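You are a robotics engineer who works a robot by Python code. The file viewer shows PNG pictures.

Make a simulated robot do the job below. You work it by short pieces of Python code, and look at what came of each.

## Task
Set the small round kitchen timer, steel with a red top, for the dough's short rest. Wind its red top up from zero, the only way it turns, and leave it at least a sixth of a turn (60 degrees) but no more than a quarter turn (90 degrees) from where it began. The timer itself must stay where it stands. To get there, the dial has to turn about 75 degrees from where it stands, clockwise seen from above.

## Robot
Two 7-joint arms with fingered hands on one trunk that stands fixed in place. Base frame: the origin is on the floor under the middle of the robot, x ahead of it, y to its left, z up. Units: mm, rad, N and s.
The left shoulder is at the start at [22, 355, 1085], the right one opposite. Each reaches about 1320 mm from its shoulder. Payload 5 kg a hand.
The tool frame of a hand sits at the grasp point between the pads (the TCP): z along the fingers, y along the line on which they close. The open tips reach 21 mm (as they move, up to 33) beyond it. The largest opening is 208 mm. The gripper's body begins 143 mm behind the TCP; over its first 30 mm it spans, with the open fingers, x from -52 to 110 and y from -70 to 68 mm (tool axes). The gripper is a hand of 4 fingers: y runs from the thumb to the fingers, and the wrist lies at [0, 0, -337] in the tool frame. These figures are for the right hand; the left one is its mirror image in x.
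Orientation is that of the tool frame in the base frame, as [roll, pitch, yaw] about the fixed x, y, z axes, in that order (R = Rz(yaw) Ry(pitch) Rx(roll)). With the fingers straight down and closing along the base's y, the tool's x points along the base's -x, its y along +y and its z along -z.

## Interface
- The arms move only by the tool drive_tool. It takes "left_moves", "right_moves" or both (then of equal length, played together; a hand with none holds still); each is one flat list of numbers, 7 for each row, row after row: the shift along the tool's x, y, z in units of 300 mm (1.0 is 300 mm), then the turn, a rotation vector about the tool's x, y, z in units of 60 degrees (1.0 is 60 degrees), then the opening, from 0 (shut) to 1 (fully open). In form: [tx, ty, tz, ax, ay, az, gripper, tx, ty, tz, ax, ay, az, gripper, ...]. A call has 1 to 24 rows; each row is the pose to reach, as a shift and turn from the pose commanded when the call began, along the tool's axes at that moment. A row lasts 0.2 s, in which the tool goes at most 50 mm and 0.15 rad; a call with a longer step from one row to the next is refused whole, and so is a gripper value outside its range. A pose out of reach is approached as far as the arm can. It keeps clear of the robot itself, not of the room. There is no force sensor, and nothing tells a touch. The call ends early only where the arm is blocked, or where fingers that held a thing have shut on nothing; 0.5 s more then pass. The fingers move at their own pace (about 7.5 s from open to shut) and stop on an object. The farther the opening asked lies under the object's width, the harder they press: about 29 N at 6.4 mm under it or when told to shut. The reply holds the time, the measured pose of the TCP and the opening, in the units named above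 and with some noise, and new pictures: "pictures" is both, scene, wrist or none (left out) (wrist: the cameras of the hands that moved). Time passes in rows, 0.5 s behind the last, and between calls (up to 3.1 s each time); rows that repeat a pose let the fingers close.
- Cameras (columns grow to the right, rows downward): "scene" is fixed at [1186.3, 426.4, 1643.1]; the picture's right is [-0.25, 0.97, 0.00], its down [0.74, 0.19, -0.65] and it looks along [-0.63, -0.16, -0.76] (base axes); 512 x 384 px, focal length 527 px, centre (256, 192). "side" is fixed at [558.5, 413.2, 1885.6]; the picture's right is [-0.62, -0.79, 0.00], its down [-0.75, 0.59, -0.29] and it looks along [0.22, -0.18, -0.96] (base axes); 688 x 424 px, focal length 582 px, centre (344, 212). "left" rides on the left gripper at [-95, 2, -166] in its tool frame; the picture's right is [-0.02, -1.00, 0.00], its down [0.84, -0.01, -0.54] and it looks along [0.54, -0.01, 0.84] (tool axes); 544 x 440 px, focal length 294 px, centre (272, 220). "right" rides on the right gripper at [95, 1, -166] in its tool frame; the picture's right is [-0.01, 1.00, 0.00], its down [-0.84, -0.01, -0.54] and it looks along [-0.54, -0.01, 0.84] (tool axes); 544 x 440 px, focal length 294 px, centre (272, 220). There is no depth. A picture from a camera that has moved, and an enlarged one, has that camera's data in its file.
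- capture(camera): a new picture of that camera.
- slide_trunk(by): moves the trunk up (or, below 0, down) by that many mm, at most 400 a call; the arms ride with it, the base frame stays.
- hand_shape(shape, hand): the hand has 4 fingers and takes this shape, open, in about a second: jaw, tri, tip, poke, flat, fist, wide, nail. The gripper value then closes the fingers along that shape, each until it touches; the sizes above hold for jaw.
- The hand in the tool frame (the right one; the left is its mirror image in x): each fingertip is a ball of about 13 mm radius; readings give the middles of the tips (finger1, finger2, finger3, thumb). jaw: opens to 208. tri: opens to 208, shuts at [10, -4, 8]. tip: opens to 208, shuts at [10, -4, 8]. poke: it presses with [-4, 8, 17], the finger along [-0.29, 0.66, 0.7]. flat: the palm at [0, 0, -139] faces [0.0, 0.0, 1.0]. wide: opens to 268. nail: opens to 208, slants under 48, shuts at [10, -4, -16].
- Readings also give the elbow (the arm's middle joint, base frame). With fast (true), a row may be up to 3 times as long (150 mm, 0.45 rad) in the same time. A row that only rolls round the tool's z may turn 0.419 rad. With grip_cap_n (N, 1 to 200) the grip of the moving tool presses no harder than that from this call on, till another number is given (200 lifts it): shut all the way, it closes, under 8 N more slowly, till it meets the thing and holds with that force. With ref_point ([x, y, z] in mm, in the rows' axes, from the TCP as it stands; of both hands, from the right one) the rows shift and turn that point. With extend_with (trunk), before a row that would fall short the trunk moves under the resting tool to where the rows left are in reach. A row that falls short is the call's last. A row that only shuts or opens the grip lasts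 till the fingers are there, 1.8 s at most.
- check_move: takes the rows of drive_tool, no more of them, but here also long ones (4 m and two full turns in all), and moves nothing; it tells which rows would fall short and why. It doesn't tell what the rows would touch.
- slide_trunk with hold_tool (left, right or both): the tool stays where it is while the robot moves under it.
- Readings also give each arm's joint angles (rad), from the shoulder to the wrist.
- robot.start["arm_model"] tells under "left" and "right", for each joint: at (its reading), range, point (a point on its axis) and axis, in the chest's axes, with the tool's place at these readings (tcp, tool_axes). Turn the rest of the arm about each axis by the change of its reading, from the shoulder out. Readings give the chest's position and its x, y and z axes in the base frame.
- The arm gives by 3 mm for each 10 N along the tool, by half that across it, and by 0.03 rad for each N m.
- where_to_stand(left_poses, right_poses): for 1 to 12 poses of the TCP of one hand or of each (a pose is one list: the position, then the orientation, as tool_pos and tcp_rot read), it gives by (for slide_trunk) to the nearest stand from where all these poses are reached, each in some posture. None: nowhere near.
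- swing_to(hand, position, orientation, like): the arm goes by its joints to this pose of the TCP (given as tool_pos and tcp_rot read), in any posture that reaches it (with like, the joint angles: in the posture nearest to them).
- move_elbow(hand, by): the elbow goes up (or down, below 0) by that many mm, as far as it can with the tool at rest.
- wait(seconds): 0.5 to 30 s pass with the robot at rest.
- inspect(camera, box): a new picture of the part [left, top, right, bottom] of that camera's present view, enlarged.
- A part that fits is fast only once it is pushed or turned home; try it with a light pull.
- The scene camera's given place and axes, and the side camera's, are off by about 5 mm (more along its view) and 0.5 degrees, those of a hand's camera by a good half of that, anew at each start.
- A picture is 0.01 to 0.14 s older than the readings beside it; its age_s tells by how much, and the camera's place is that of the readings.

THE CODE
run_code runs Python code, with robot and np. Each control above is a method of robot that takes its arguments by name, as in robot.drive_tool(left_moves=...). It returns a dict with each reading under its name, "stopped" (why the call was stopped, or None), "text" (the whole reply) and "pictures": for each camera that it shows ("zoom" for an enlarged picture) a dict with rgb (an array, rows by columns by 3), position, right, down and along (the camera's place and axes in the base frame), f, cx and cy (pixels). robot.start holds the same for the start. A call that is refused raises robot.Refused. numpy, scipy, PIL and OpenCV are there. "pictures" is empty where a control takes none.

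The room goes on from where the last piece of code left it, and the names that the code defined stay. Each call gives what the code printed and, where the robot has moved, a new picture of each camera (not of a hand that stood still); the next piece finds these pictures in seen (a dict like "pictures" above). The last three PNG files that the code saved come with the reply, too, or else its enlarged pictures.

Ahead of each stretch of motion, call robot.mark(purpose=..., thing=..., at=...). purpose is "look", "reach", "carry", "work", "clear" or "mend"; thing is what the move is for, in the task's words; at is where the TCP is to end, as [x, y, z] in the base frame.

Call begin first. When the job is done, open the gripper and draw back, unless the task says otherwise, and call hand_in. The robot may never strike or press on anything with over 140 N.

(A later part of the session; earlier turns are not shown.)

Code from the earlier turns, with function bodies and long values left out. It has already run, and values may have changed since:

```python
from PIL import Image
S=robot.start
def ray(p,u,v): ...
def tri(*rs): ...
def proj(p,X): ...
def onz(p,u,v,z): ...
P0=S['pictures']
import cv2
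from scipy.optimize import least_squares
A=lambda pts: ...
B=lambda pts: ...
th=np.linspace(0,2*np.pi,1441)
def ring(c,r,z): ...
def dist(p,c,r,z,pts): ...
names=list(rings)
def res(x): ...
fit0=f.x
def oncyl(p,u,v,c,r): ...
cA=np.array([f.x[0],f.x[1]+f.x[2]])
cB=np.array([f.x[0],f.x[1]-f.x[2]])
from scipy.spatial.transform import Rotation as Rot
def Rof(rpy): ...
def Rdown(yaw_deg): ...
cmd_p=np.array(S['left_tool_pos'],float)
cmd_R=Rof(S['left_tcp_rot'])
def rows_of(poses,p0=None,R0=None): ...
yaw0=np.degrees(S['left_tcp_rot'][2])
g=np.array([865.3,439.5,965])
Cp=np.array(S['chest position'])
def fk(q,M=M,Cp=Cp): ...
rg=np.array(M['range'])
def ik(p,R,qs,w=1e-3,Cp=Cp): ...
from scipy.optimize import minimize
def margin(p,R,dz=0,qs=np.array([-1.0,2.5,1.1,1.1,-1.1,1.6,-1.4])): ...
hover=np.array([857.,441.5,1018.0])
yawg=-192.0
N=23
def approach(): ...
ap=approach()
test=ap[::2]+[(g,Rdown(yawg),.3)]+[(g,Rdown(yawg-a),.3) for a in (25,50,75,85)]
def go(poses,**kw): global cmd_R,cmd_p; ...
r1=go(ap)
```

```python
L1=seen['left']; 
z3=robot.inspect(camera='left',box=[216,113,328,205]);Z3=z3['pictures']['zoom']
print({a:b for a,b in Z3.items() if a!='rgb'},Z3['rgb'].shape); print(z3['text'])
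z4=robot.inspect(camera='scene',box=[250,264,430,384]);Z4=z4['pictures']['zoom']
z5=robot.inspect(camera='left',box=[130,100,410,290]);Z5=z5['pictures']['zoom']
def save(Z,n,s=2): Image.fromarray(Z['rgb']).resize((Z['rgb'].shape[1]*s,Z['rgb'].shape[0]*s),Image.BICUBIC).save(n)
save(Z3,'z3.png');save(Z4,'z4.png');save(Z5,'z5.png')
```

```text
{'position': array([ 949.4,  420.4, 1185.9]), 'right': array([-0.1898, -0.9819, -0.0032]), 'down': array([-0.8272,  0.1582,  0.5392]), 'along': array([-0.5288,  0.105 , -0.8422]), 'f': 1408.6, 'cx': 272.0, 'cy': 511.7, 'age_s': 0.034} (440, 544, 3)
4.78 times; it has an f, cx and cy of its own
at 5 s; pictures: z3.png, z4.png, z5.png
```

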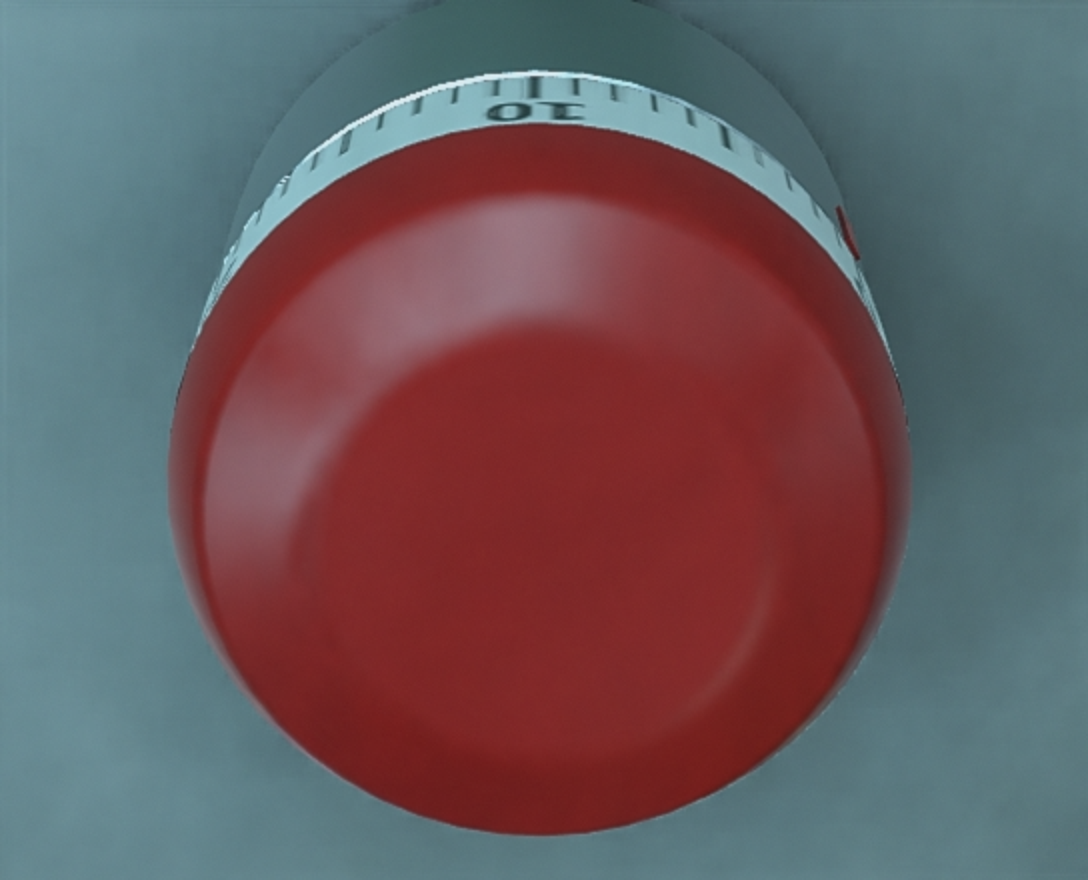

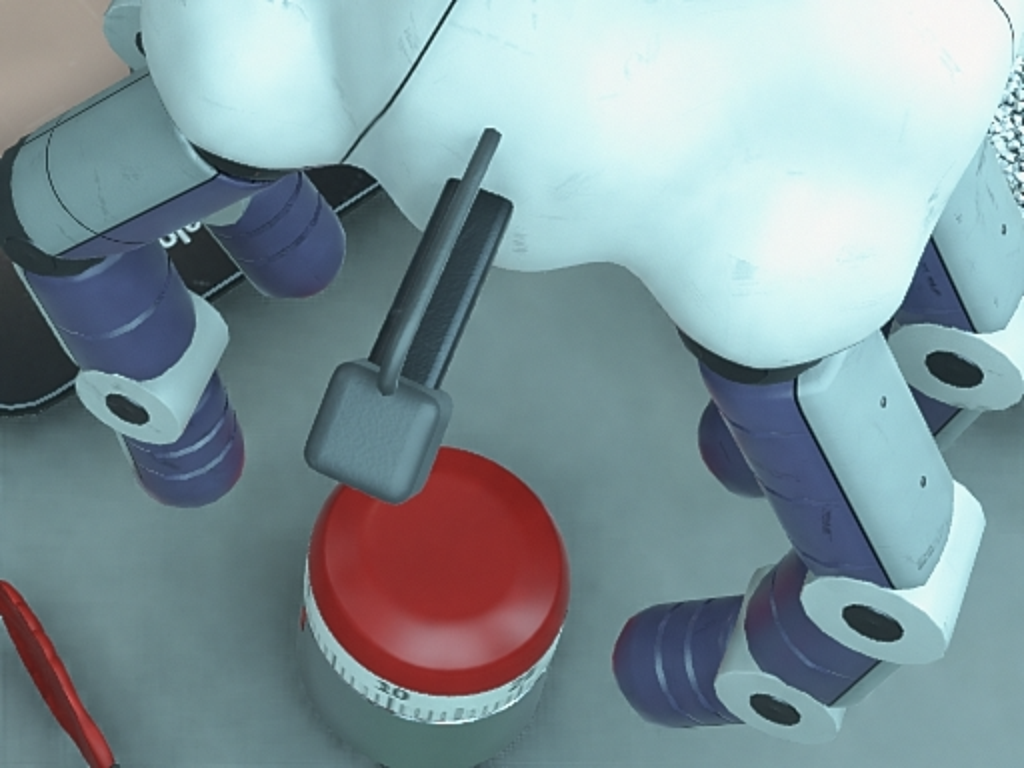

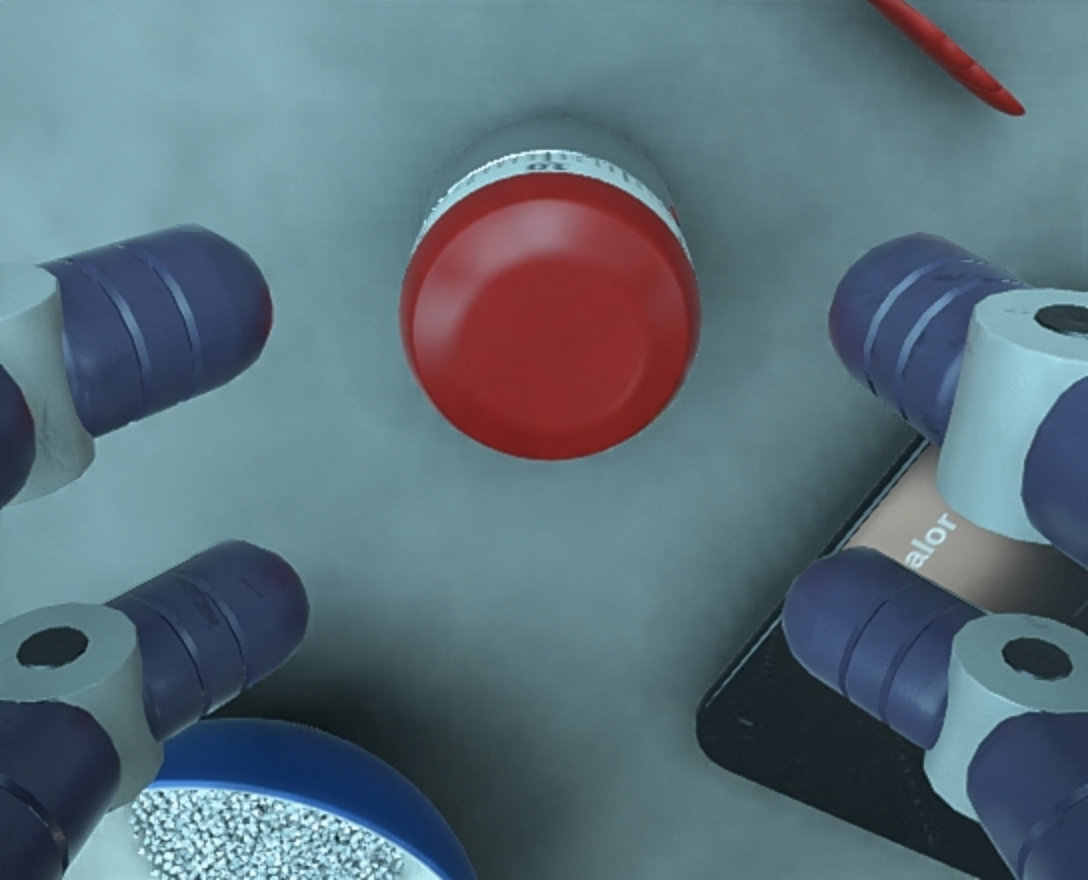

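```python
H=lambda pts:np.array(pts)/2
r3={'shoulder':H([(540,192),(400,222),(280,325),(215,450),(205,540),(680,222),(800,325),(865,440),(878,530)]),
'redlow':H([(540,123),(400,149),(300,212),(230,290),(195,355),(680,148),(780,210),(850,288),(888,360)]),
'seam':H([(540,71),(420,92),(330,142),(265,205),(650,88),(740,132),(815,205)]),
'flat':H([(540,328),(420,365),(330,460),(312,560),(660,365),(765,480),(768,610),(700,712),(540,768)])}
geo={n:fit0[3+2*i:5+2*i] for i,n in enumerate(names)}
def res3(x):
    o=[]
    for n in r3: o+=[d*(0.3 if n=='flat' else 1) for d in dist(Z3,x[:2],geo[n][0],geo[n][1]+x[2],r3[n])]
    return o
f3=least_squares(res3,[865,439,0]);print(f3.x,np.std(f3.fun))
def tips(r): return np.array(r['left_tool_pos'])+np.array(r['left_fingertips'])@Rof(r['left_tcp_rot']).T
def sphere_outline(p,c,rad):
    d=c-p['position'];D=np.linalg.norm(d);d/=D
    a=np.cross(d,[1,0,0]);a/=np.linalg.norm(a);b=np.cross(d,a)
    return proj(p,c-d*rad*rad/D+rad*np.sqrt(1-(rad/D)**2)*(np.outer(np.cos(th),a)+np.outer(np.sin(th),b)))
def overlay(Z,r,c,dz,n,s=2):
    im=np.array(Image.fromarray(Z['rgb']).resize((Z['rgb'].shape[1]*s,Z['rgb'].shape[0]*s),Image.BICUBIC))
    for t in tips(r): cv2.polylines(im,[(sphere_outline(Z,t,13)*s).astype(np.int32)],True,(255,255,0),1)
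    for k,(rr,z) in geo.items(): cv2.polylines(im,[(proj(Z,ring(c,rr,z+dz))*s).astype(np.int32)],True,(0,255,0),1)
    Image.fromarray(im).save(n)
overlay(Z5,r1,f3.x[:2],f3.x[2],'o5.png');overlay(Z4,r1,cA,0,'o4.png')
for i in range(3):
    c=robot.capture(camera='left');print(c['pictures']['left']['position'],[k for k in c])
```

```text
[858.84829102 438.89998404   3.37086468] 1.3959644652825123
[ 949.4  420.4 1185.9] ['stopped', 'text', 'taken', 'pictures']
[ 949.4  420.4 1185.9] ['stopped', 'text', 'taken', 'pictures']
[ 949.4  420.4 1185.9] ['stopped', 'text', 'taken', 'pictures']
at 5 s; pictures: o5.png, o4.png
```

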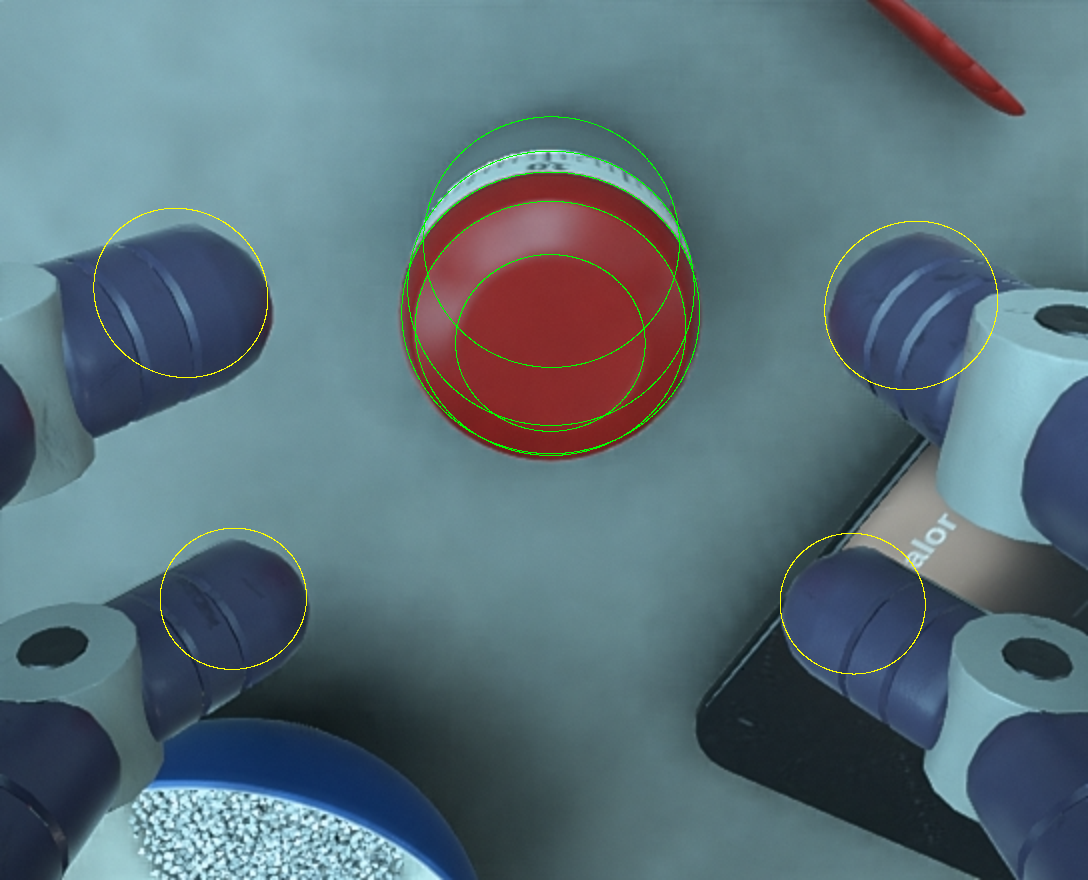

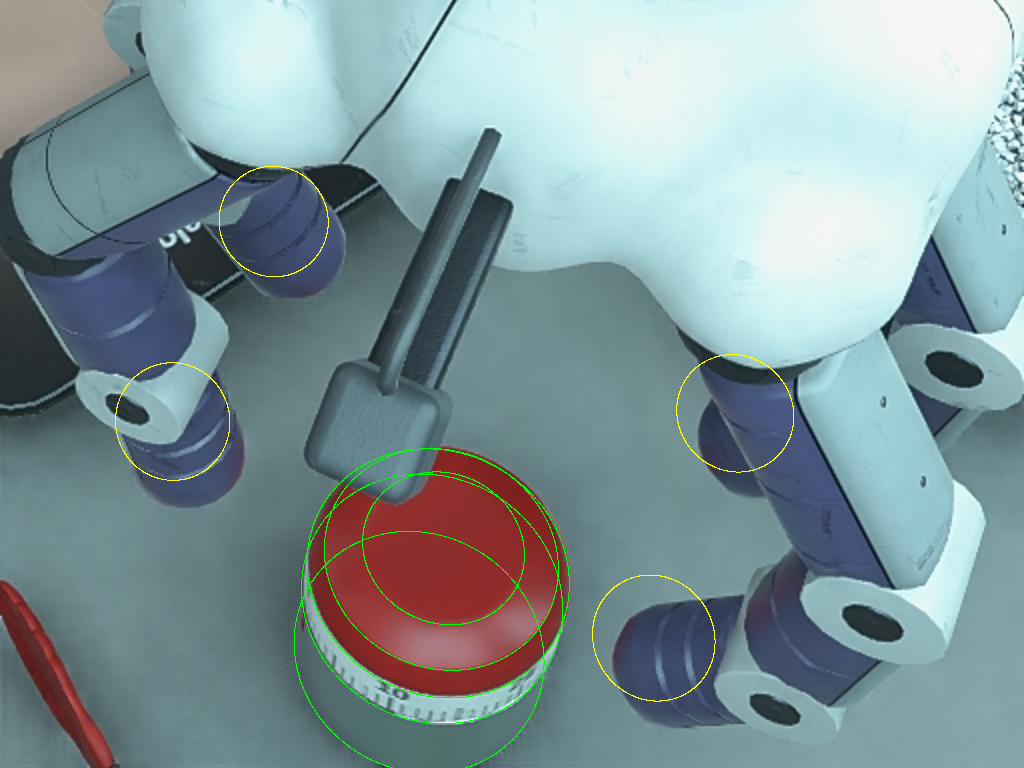

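```python
cmd_p=np.array(r1['left_tool_pos'],float)
g=np.array([861.0,439.1,962.5]);p0=cmd_p.copy()
ps=[]
n=7
for i in range(1,n+1):
    t=i/n;s=t*t*(3-2*t);sx=1-(1-s)**2
    ps.append((p0+(g-p0)*np.array([sx,sx,s]),Rdown(yawg),(88+(58-88)*t)/208))
r2=go(ps)
Z6=robot.inspect(camera='left',box=[172,130,372,290])['pictures']['zoom']
Z7=robot.inspect(camera='scene',box=[267,294,387,384])['pictures']['zoom']
overlay(Z6,r2,g[:2],4,'o6.png');overlay(Z7,r2,g[:2],4,'o7.png');save(Z6,'z6.png')
```

```text
stopped None
clock: 7.0
left_tool_pos: [862.8, 441.0, 959.7]
left_tcp_rot: [3.139, -0.001, 2.937]
left_width: 58.1
left_shape: jaw
left_fingertips: [[-29.0, 41.3, 7.7], [29.5, 40.5, 8.5], [29.0, -41.8, 7.7], [-28.5, -41.2, 8.5]]
left_joint angles: [-1.107, 2.543, 1.155, 1.124, -1.176, 1.607, -1.325]
left_elbow: [426.3, 611.7, 1268.0]
left joints allow a turn about the tool's z of: [1.571, -4.363]
trunk travel left (down, up): [-463.0, 158.0]
chest position: [1.8, 0.3, 1085.7]
chest axes: [[1.0, 0.0, -0.0097], [0.0, 1.0, 0.0], [0.0097, 0.0, 1.0]]
at 7 s; pictures: scene, left, side, o6.png, o7.png, z6.png
```

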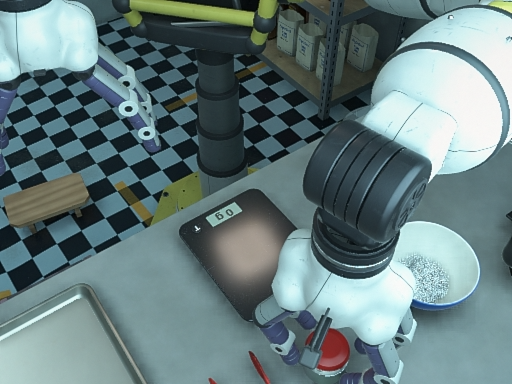

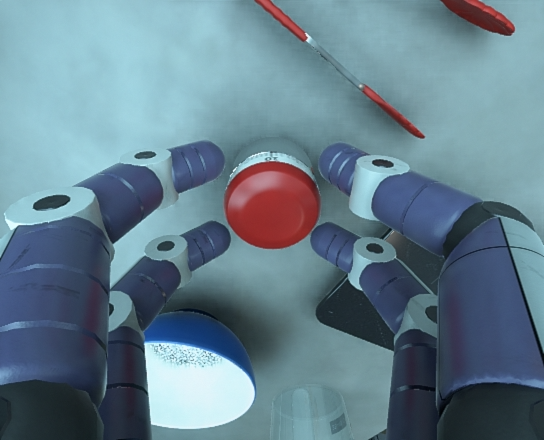

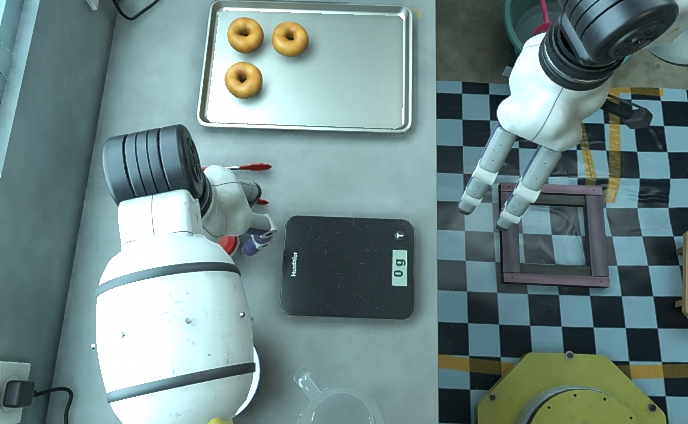

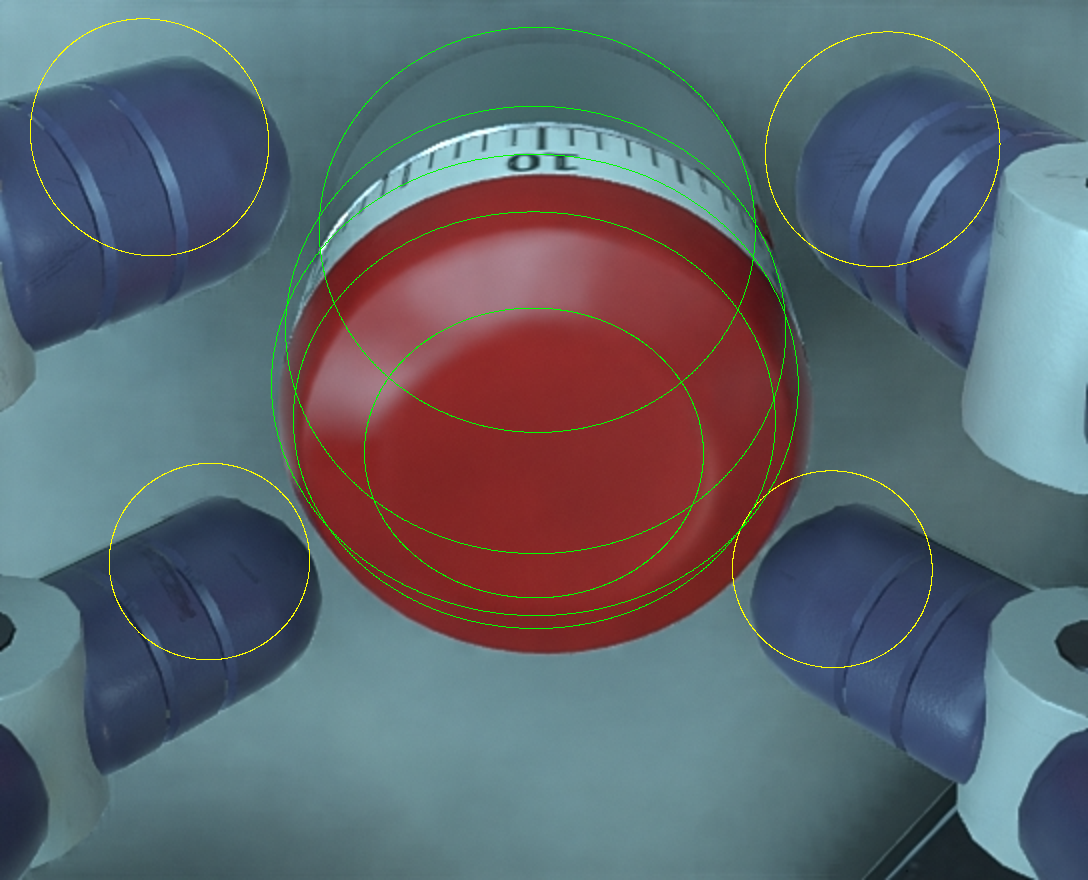

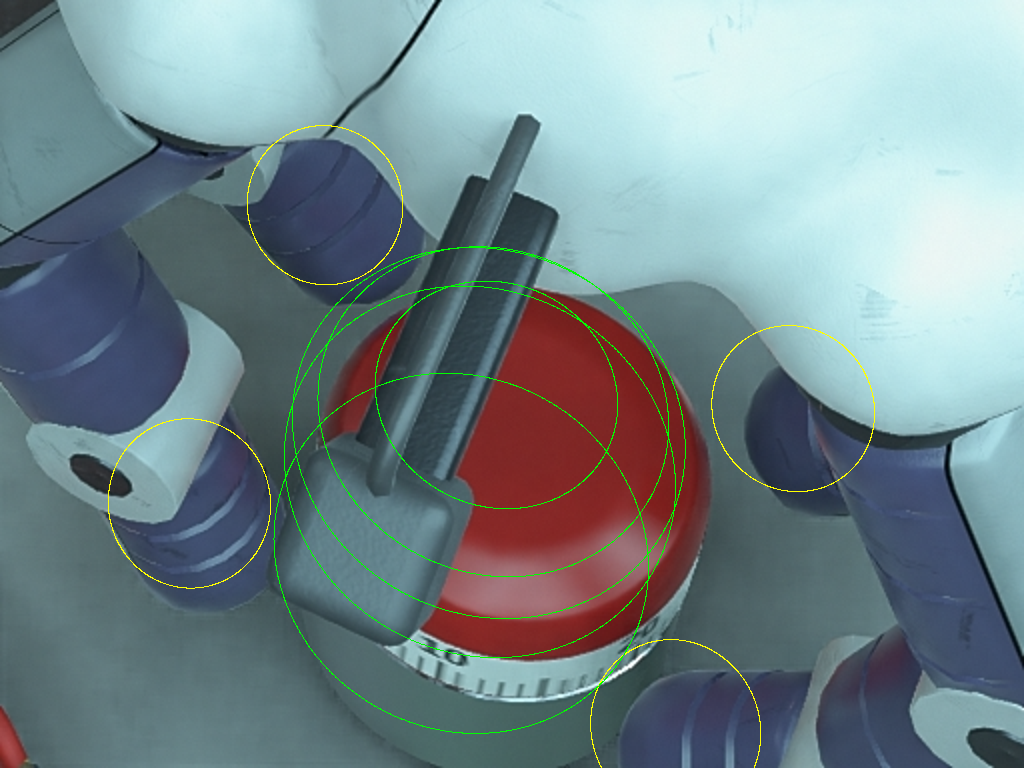

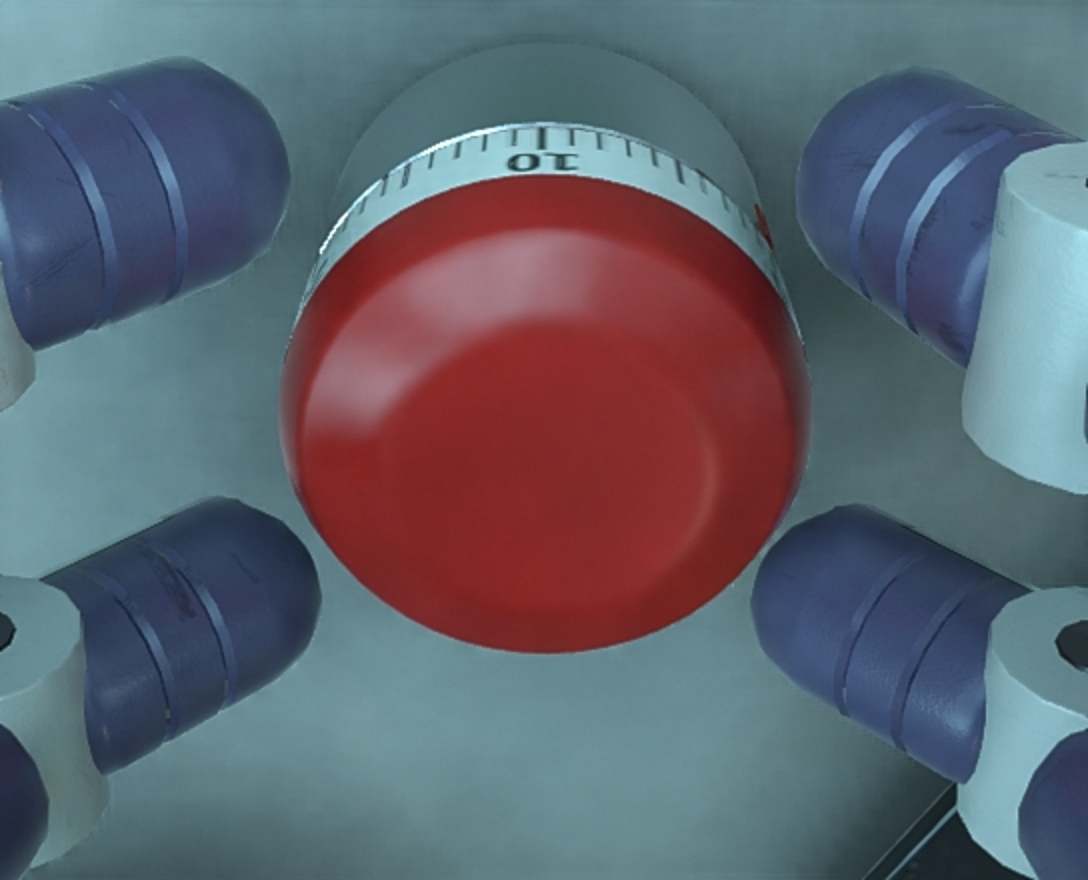

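```python
r3_=go([(cmd_p,cmd_R,0.0)],grip_cap_n=16)
Z8=robot.inspect(camera='left',box=[172,130,372,290])['pictures']['zoom']
Z9=robot.inspect(camera='scene',box=[267,294,387,384])['pictures']['zoom']
save(Z8,'z8.png');save(Z9,'z9.png')
```

```text
stopped None
clock: 8.8
left_tool_pos: [863.0, 441.1, 959.9]
left_tcp_rot: [3.141, -0.001, 2.937]
left_width: 36.2
left_shape: jaw
left_fingertips: [[-28.8, 30.1, 8.3], [29.7, 23.5, 7.4], [29.0, -26.2, 7.8], [-29.7, -33.5, 8.1]]
left_joint angles: [-1.107, 2.543, 1.155, 1.124, -1.176, 1.606, -1.325]
left_elbow: [422.3, 619.3, 1266.0]
left joints allow a turn about the tool's z of: [1.571, -4.363]
trunk travel left (down, up): [-463.0, 158.0]
chest position: [1.9, 0.3, 1085.7]
chest axes: [[1.0, 0.0, -0.0097], [0.0, 1.0, 0.0], [0.0097, 0.0, 1.0]]
at 9 s; pictures: scene, left, side, z8.png, z9.png
```

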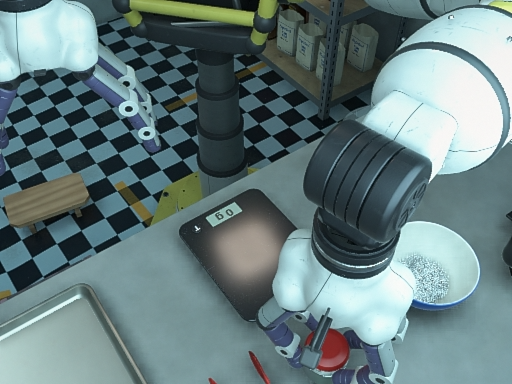

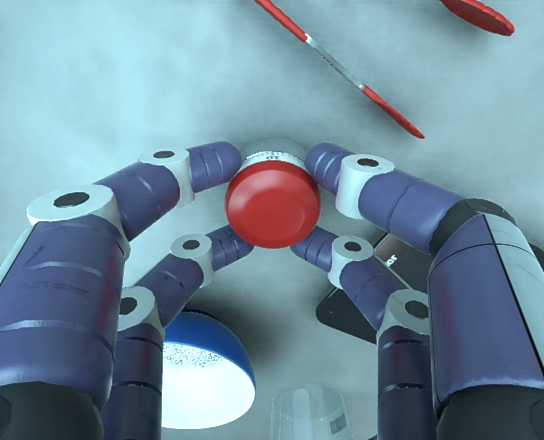

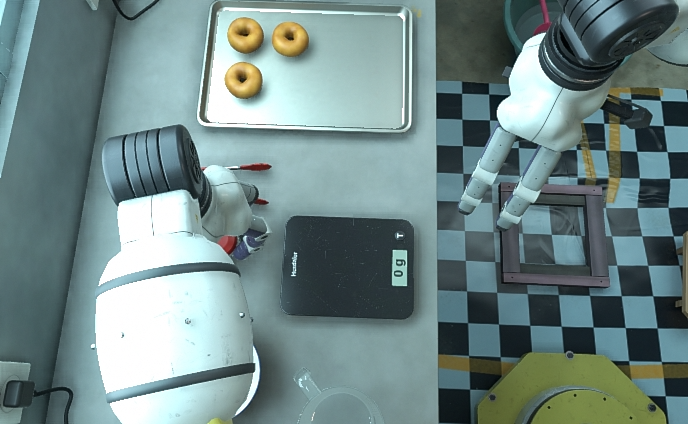

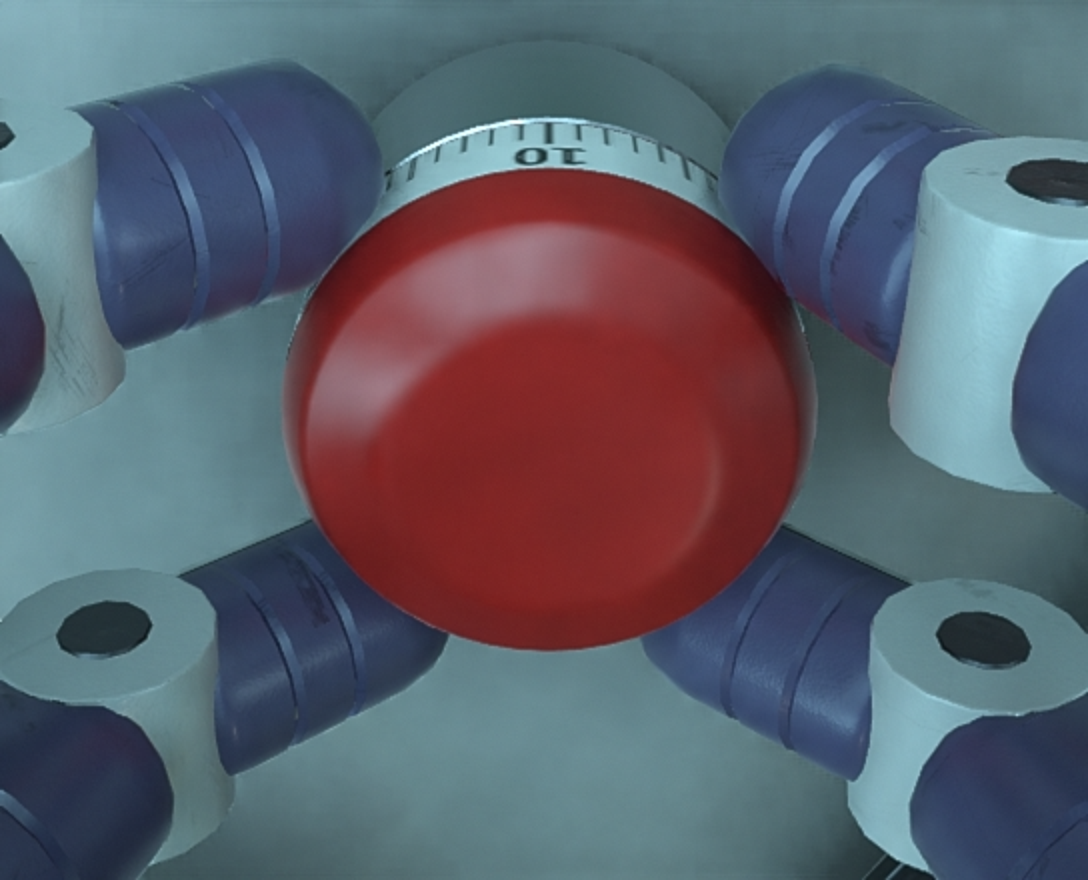

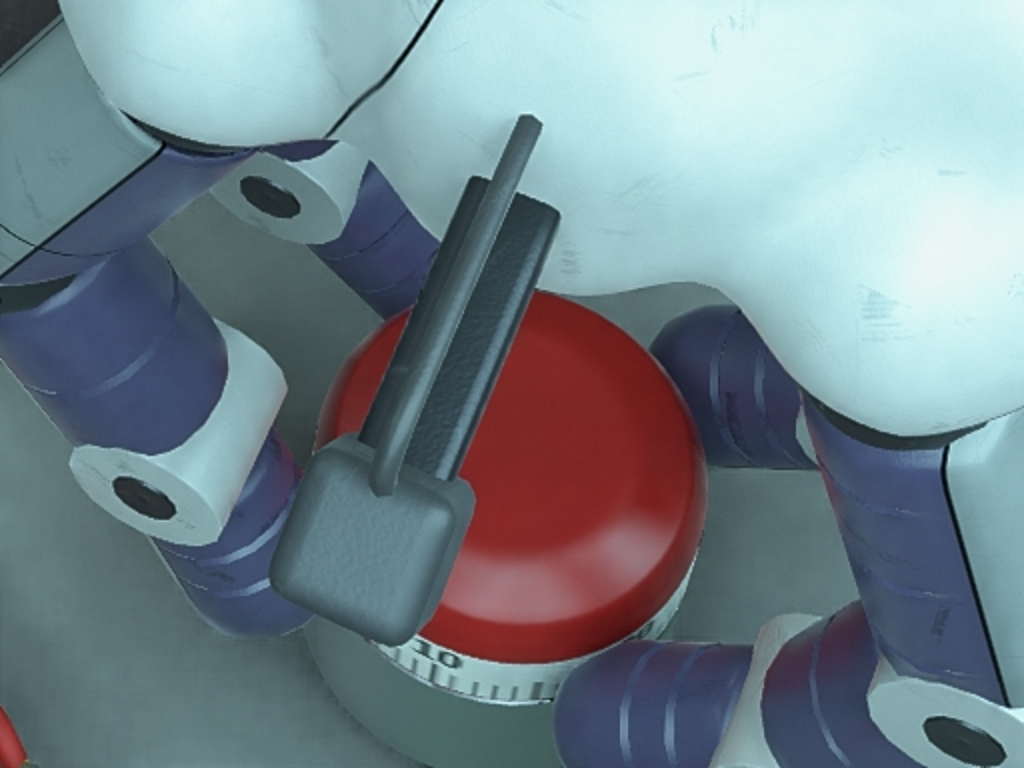

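```python
Z10=robot.inspect(camera='side',box=[200,210,290,275])['pictures']['zoom'];save(Z10,'z10.png')
Z11=robot.inspect(camera='left',box=[225,130,321,206])['pictures']['zoom'];save(Z11,'z11.png')
Z12=robot.inspect(camera='scene',box=[290,324,375,384])['pictures']['zoom'];save(Z12,'z12.png')
for r in (S,r1,r2,r3_):
    print(fk(np.array(r['left_joint angles']))[0].round(1),r['left_tool_pos'])
for Z in (L1,Z3,Z5,Z6,Z8,Z11,seen['left']): print(Z['position'],Z['along'],Z['f'],Z['cx'],Z['cy'])
T=np.array(r3_['left_fingertips'])
fc=least_squares(lambda x:np.hypot(T[:,0]-x[0],T[:,1]-x[1])-x[2],[0,0,42]);print(fc.x,fc.fun)
print(proj(P0['right'],[861,439,945]))
```

```text
[ 405.5  539.8 1139.1] [405.2, 539.7, 1138.2]
[ 857.   441.8 1021.1] [856.2, 439.9, 1021.5]
[860.7 440.9 957.5] [862.8, 441.0, 959.7]
[861.  440.8 957.5] [863.0, 441.1, 959.9]
[ 949.4  420.4 1185.9] [-0.5288  0.105  -0.8422] 294.5 272.0 220.0
[ 949.4  420.4 1185.9] [-0.5288  0.105  -0.8422] 1408.6 272.0 511.7
[ 949.4  420.4 1185.9] [-0.5288  0.105  -0.8422] 572.2 275.9 268.6
[ 953.6  419.7 1125.5] [-0.5291  0.1041 -0.8421] 801.1 272.0 247.2
[ 953.6  419.9 1125.8] [-0.5286  0.1032 -0.8425] 801.1 272.0 247.2
[ 953.6  419.9 1125.8] [-0.5286  0.1032 -0.8425] 1669.0 266.3 514.7
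[ 953.6  419.9 1125.8] [-0.5286  0.1032 -0.8425] 294.5 272.0 220.0
[-3.31206173 -1.62083259 41.03924122] [-0.34715086  0.44391741 -0.44115254  0.344386  ]
[457.33556571 352.86468323]
at 9 s; pictures: z10.png, z11.png, z12.png
```

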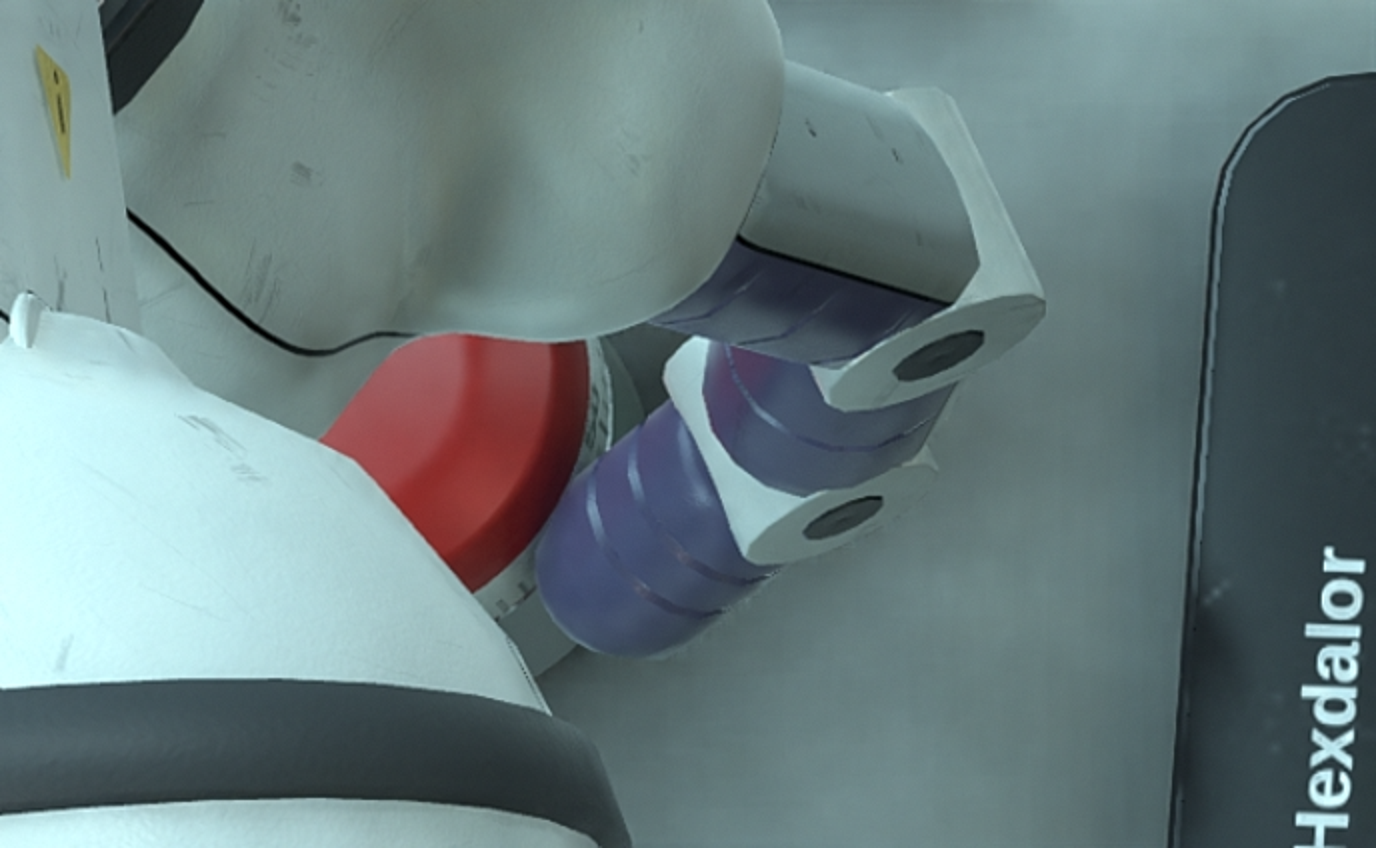

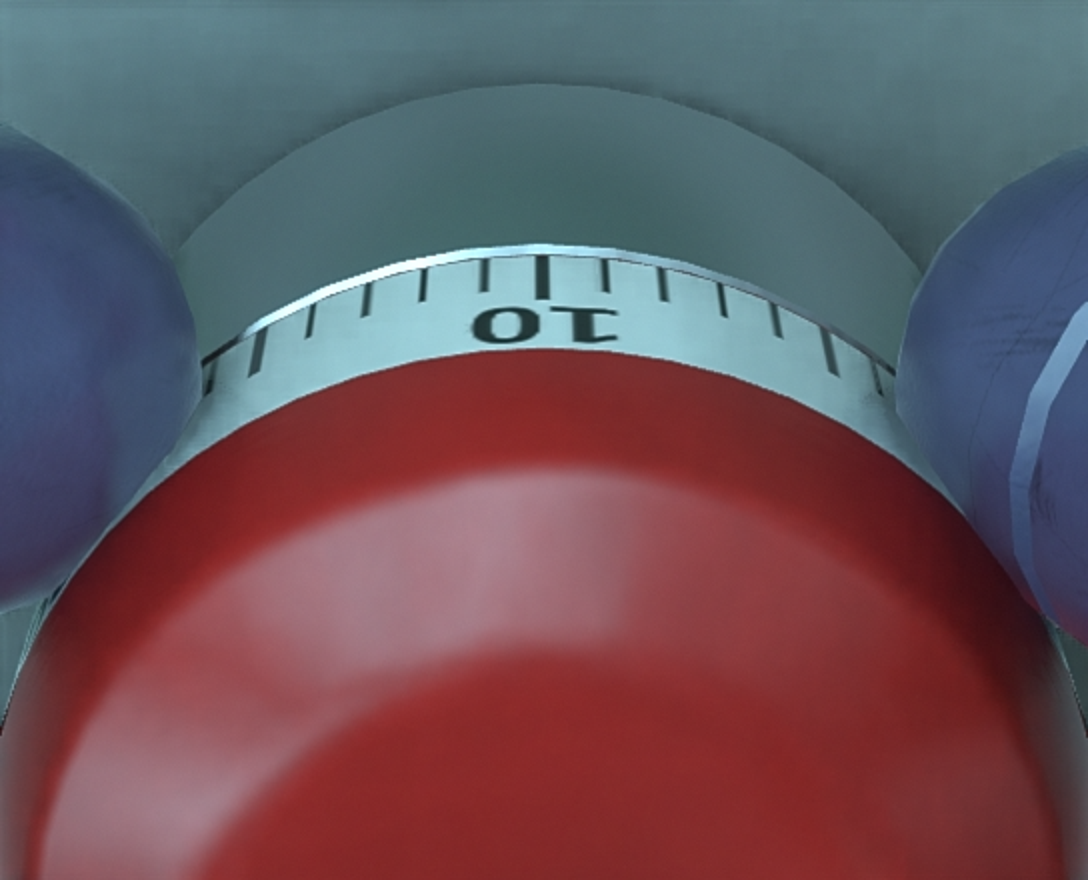

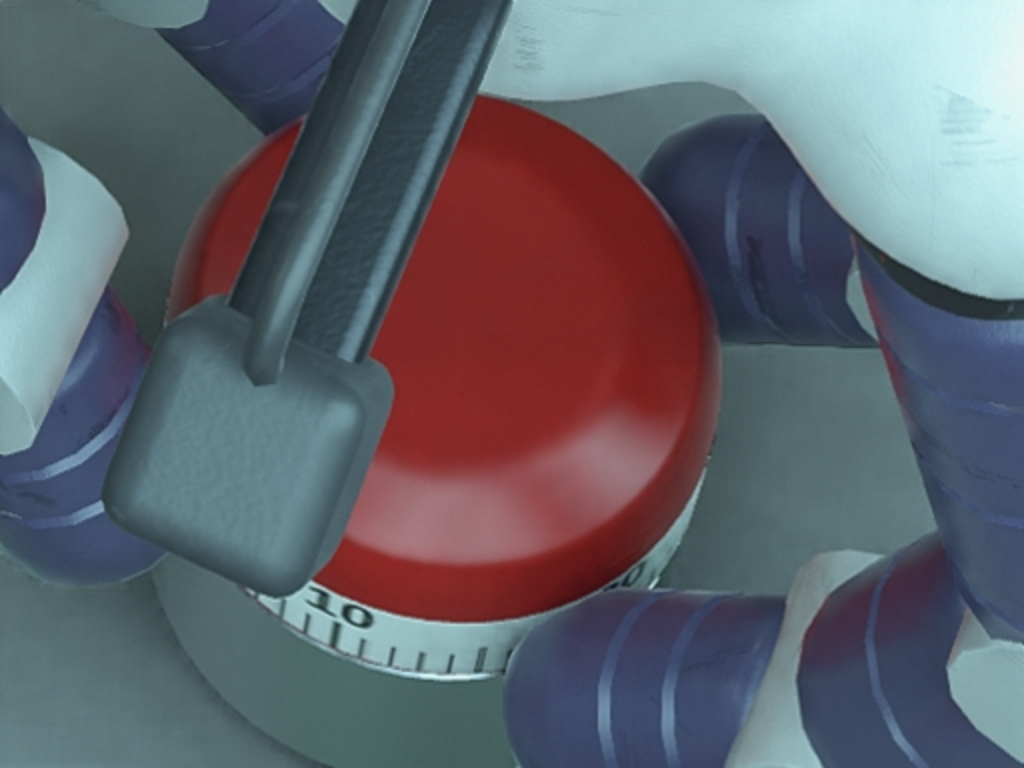

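```python
Rg=Rof(r3_['left_tcp_rot']);Tb=T@Rg.T
sh=np.array([0.5,-0.6])
# hand-camera timer centre in that camera's own frame
r8={'shoulder':H([(550,222),(440,245),(350,320),(308,420),(660,247)]),'redlow':H([(550,168),(450,182),(370,225),(650,183),(720,220),(800,320),(295,330)]),'seam':H([(550,118),(460,130),(400,160),(640,130),(700,160)])}
f8=least_squares(lambda x:sum([dist(Z8,x[:2],geo[n][0],geo[n][1]+x[2],r8[n]) for n in r8],[]),[861,439,4]);print(f8.x,np.std(f8.fun))
obs=[(Z10,(625,565),2,np.r_[cB+sh,0]),(Z12,(618,706),0,np.r_[cA+sh,0]),(Z12,(742,228),1,np.r_[cA+sh,0]),(Z12,(95,472),3,np.r_[cA+sh,0]),
     (Z8,(272,172),0,f8.x),(Z8,(830,176),3,f8.x)]
rs=[]
for Z,q,i,c in obs:
    o,d=ray(Z,q[0]/2,q[1]/2);rs.append((o-c-Tb[i],d))
X,e=tri(*rs);print('TCP rel. timer axis',X,e,'tip above seam',X[2]-8-geo['seam'][1],'axis in tool',Rg.T@np.r_[-X[:2],0])
```

```text
[860.14560655 437.50268417   5.95763936] 0.7017325520048334
TCP rel. timer axis [ -2.92631918   3.09897208 951.95147969] [1.3789613494227928, 0.4129514328656588, 0.8455913724188878, 0.3834724659095157, 0.865880396226947, 1.127197300005372] tip above seam 4.701764161214669 axis in tool [-3.49489858 -2.43980151 -0.00494086]
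at 9 s; pictures: none, as the robot has not moved
```

```python
p0=cmd_p.copy();p1=p0+cmd_R@np.array([-3.2,-1.7,-7.0])
robot.mark(purpose='mend',thing="the grip on the timer's red top",at=[float(v) for v in p1.round(0)])
r4=go([(p0,cmd_R,48/208),((p0+p1)/2,cmd_R,48/208),(p1,cmd_R,48/208),(p1,cmd_R,48/208),(p1,cmd_R,0.0)],grip_cap_n=14)
Z13=robot.inspect(camera='left',box=[172,130,372,290])['pictures']['zoom'];save(Z13,'z13.png')
Z14=robot.inspect(camera='scene',box=[290,324,375,384])['pictures']['zoom'];save(Z14,'z14.png')
Z15=robot.inspect(camera='side',box=[200,210,290,275])['pictures']['zoom'];save(Z15,'z15.png')
T=np.array(r4['left_fingertips'])
fc=least_squares(lambda x:np.hypot(T[:,0]-x[0],T[:,1]-x[1])-x[2],[0,0,42]);print(fc.x,fc.fun)
```

```text
stopped None
clock: 11.9
left_tool_pos: [865.4, 439.0, 966.1]
left_tcp_rot: [3.141, -0.001, 2.937]
left_width: 34.3
left_shape: jaw
left_fingertips: [[-29.3, 28.2, 8.1], [28.9, 27.7, 7.8], [29.0, -29.1, 8.2], [-29.8, -28.6, 8.1]]
left_joint angles: [-1.103, 2.555, 1.155, 1.101, -1.171, 1.614, -1.333]
left_elbow: [425.3, 610.4, 1266.2]
left joints allow a turn about the tool's z of: [1.571, -4.363]
trunk travel left (down, up): [-463.0, 158.0]
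chest position: [1.9, 0.3, 1085.7]
chest axes: [[1.0, 0.0, -0.0097], [0.0, 1.0, 0.0], [0.0097, 0.0, 1.0]]
[-0.30110125 -0.60448658 40.77046578] [ 0.10293114 -0.10293235  0.10188208 -0.10188087]
at 12 s; pictures: scene, left, side, z13.png, z14.png, z15.png
```

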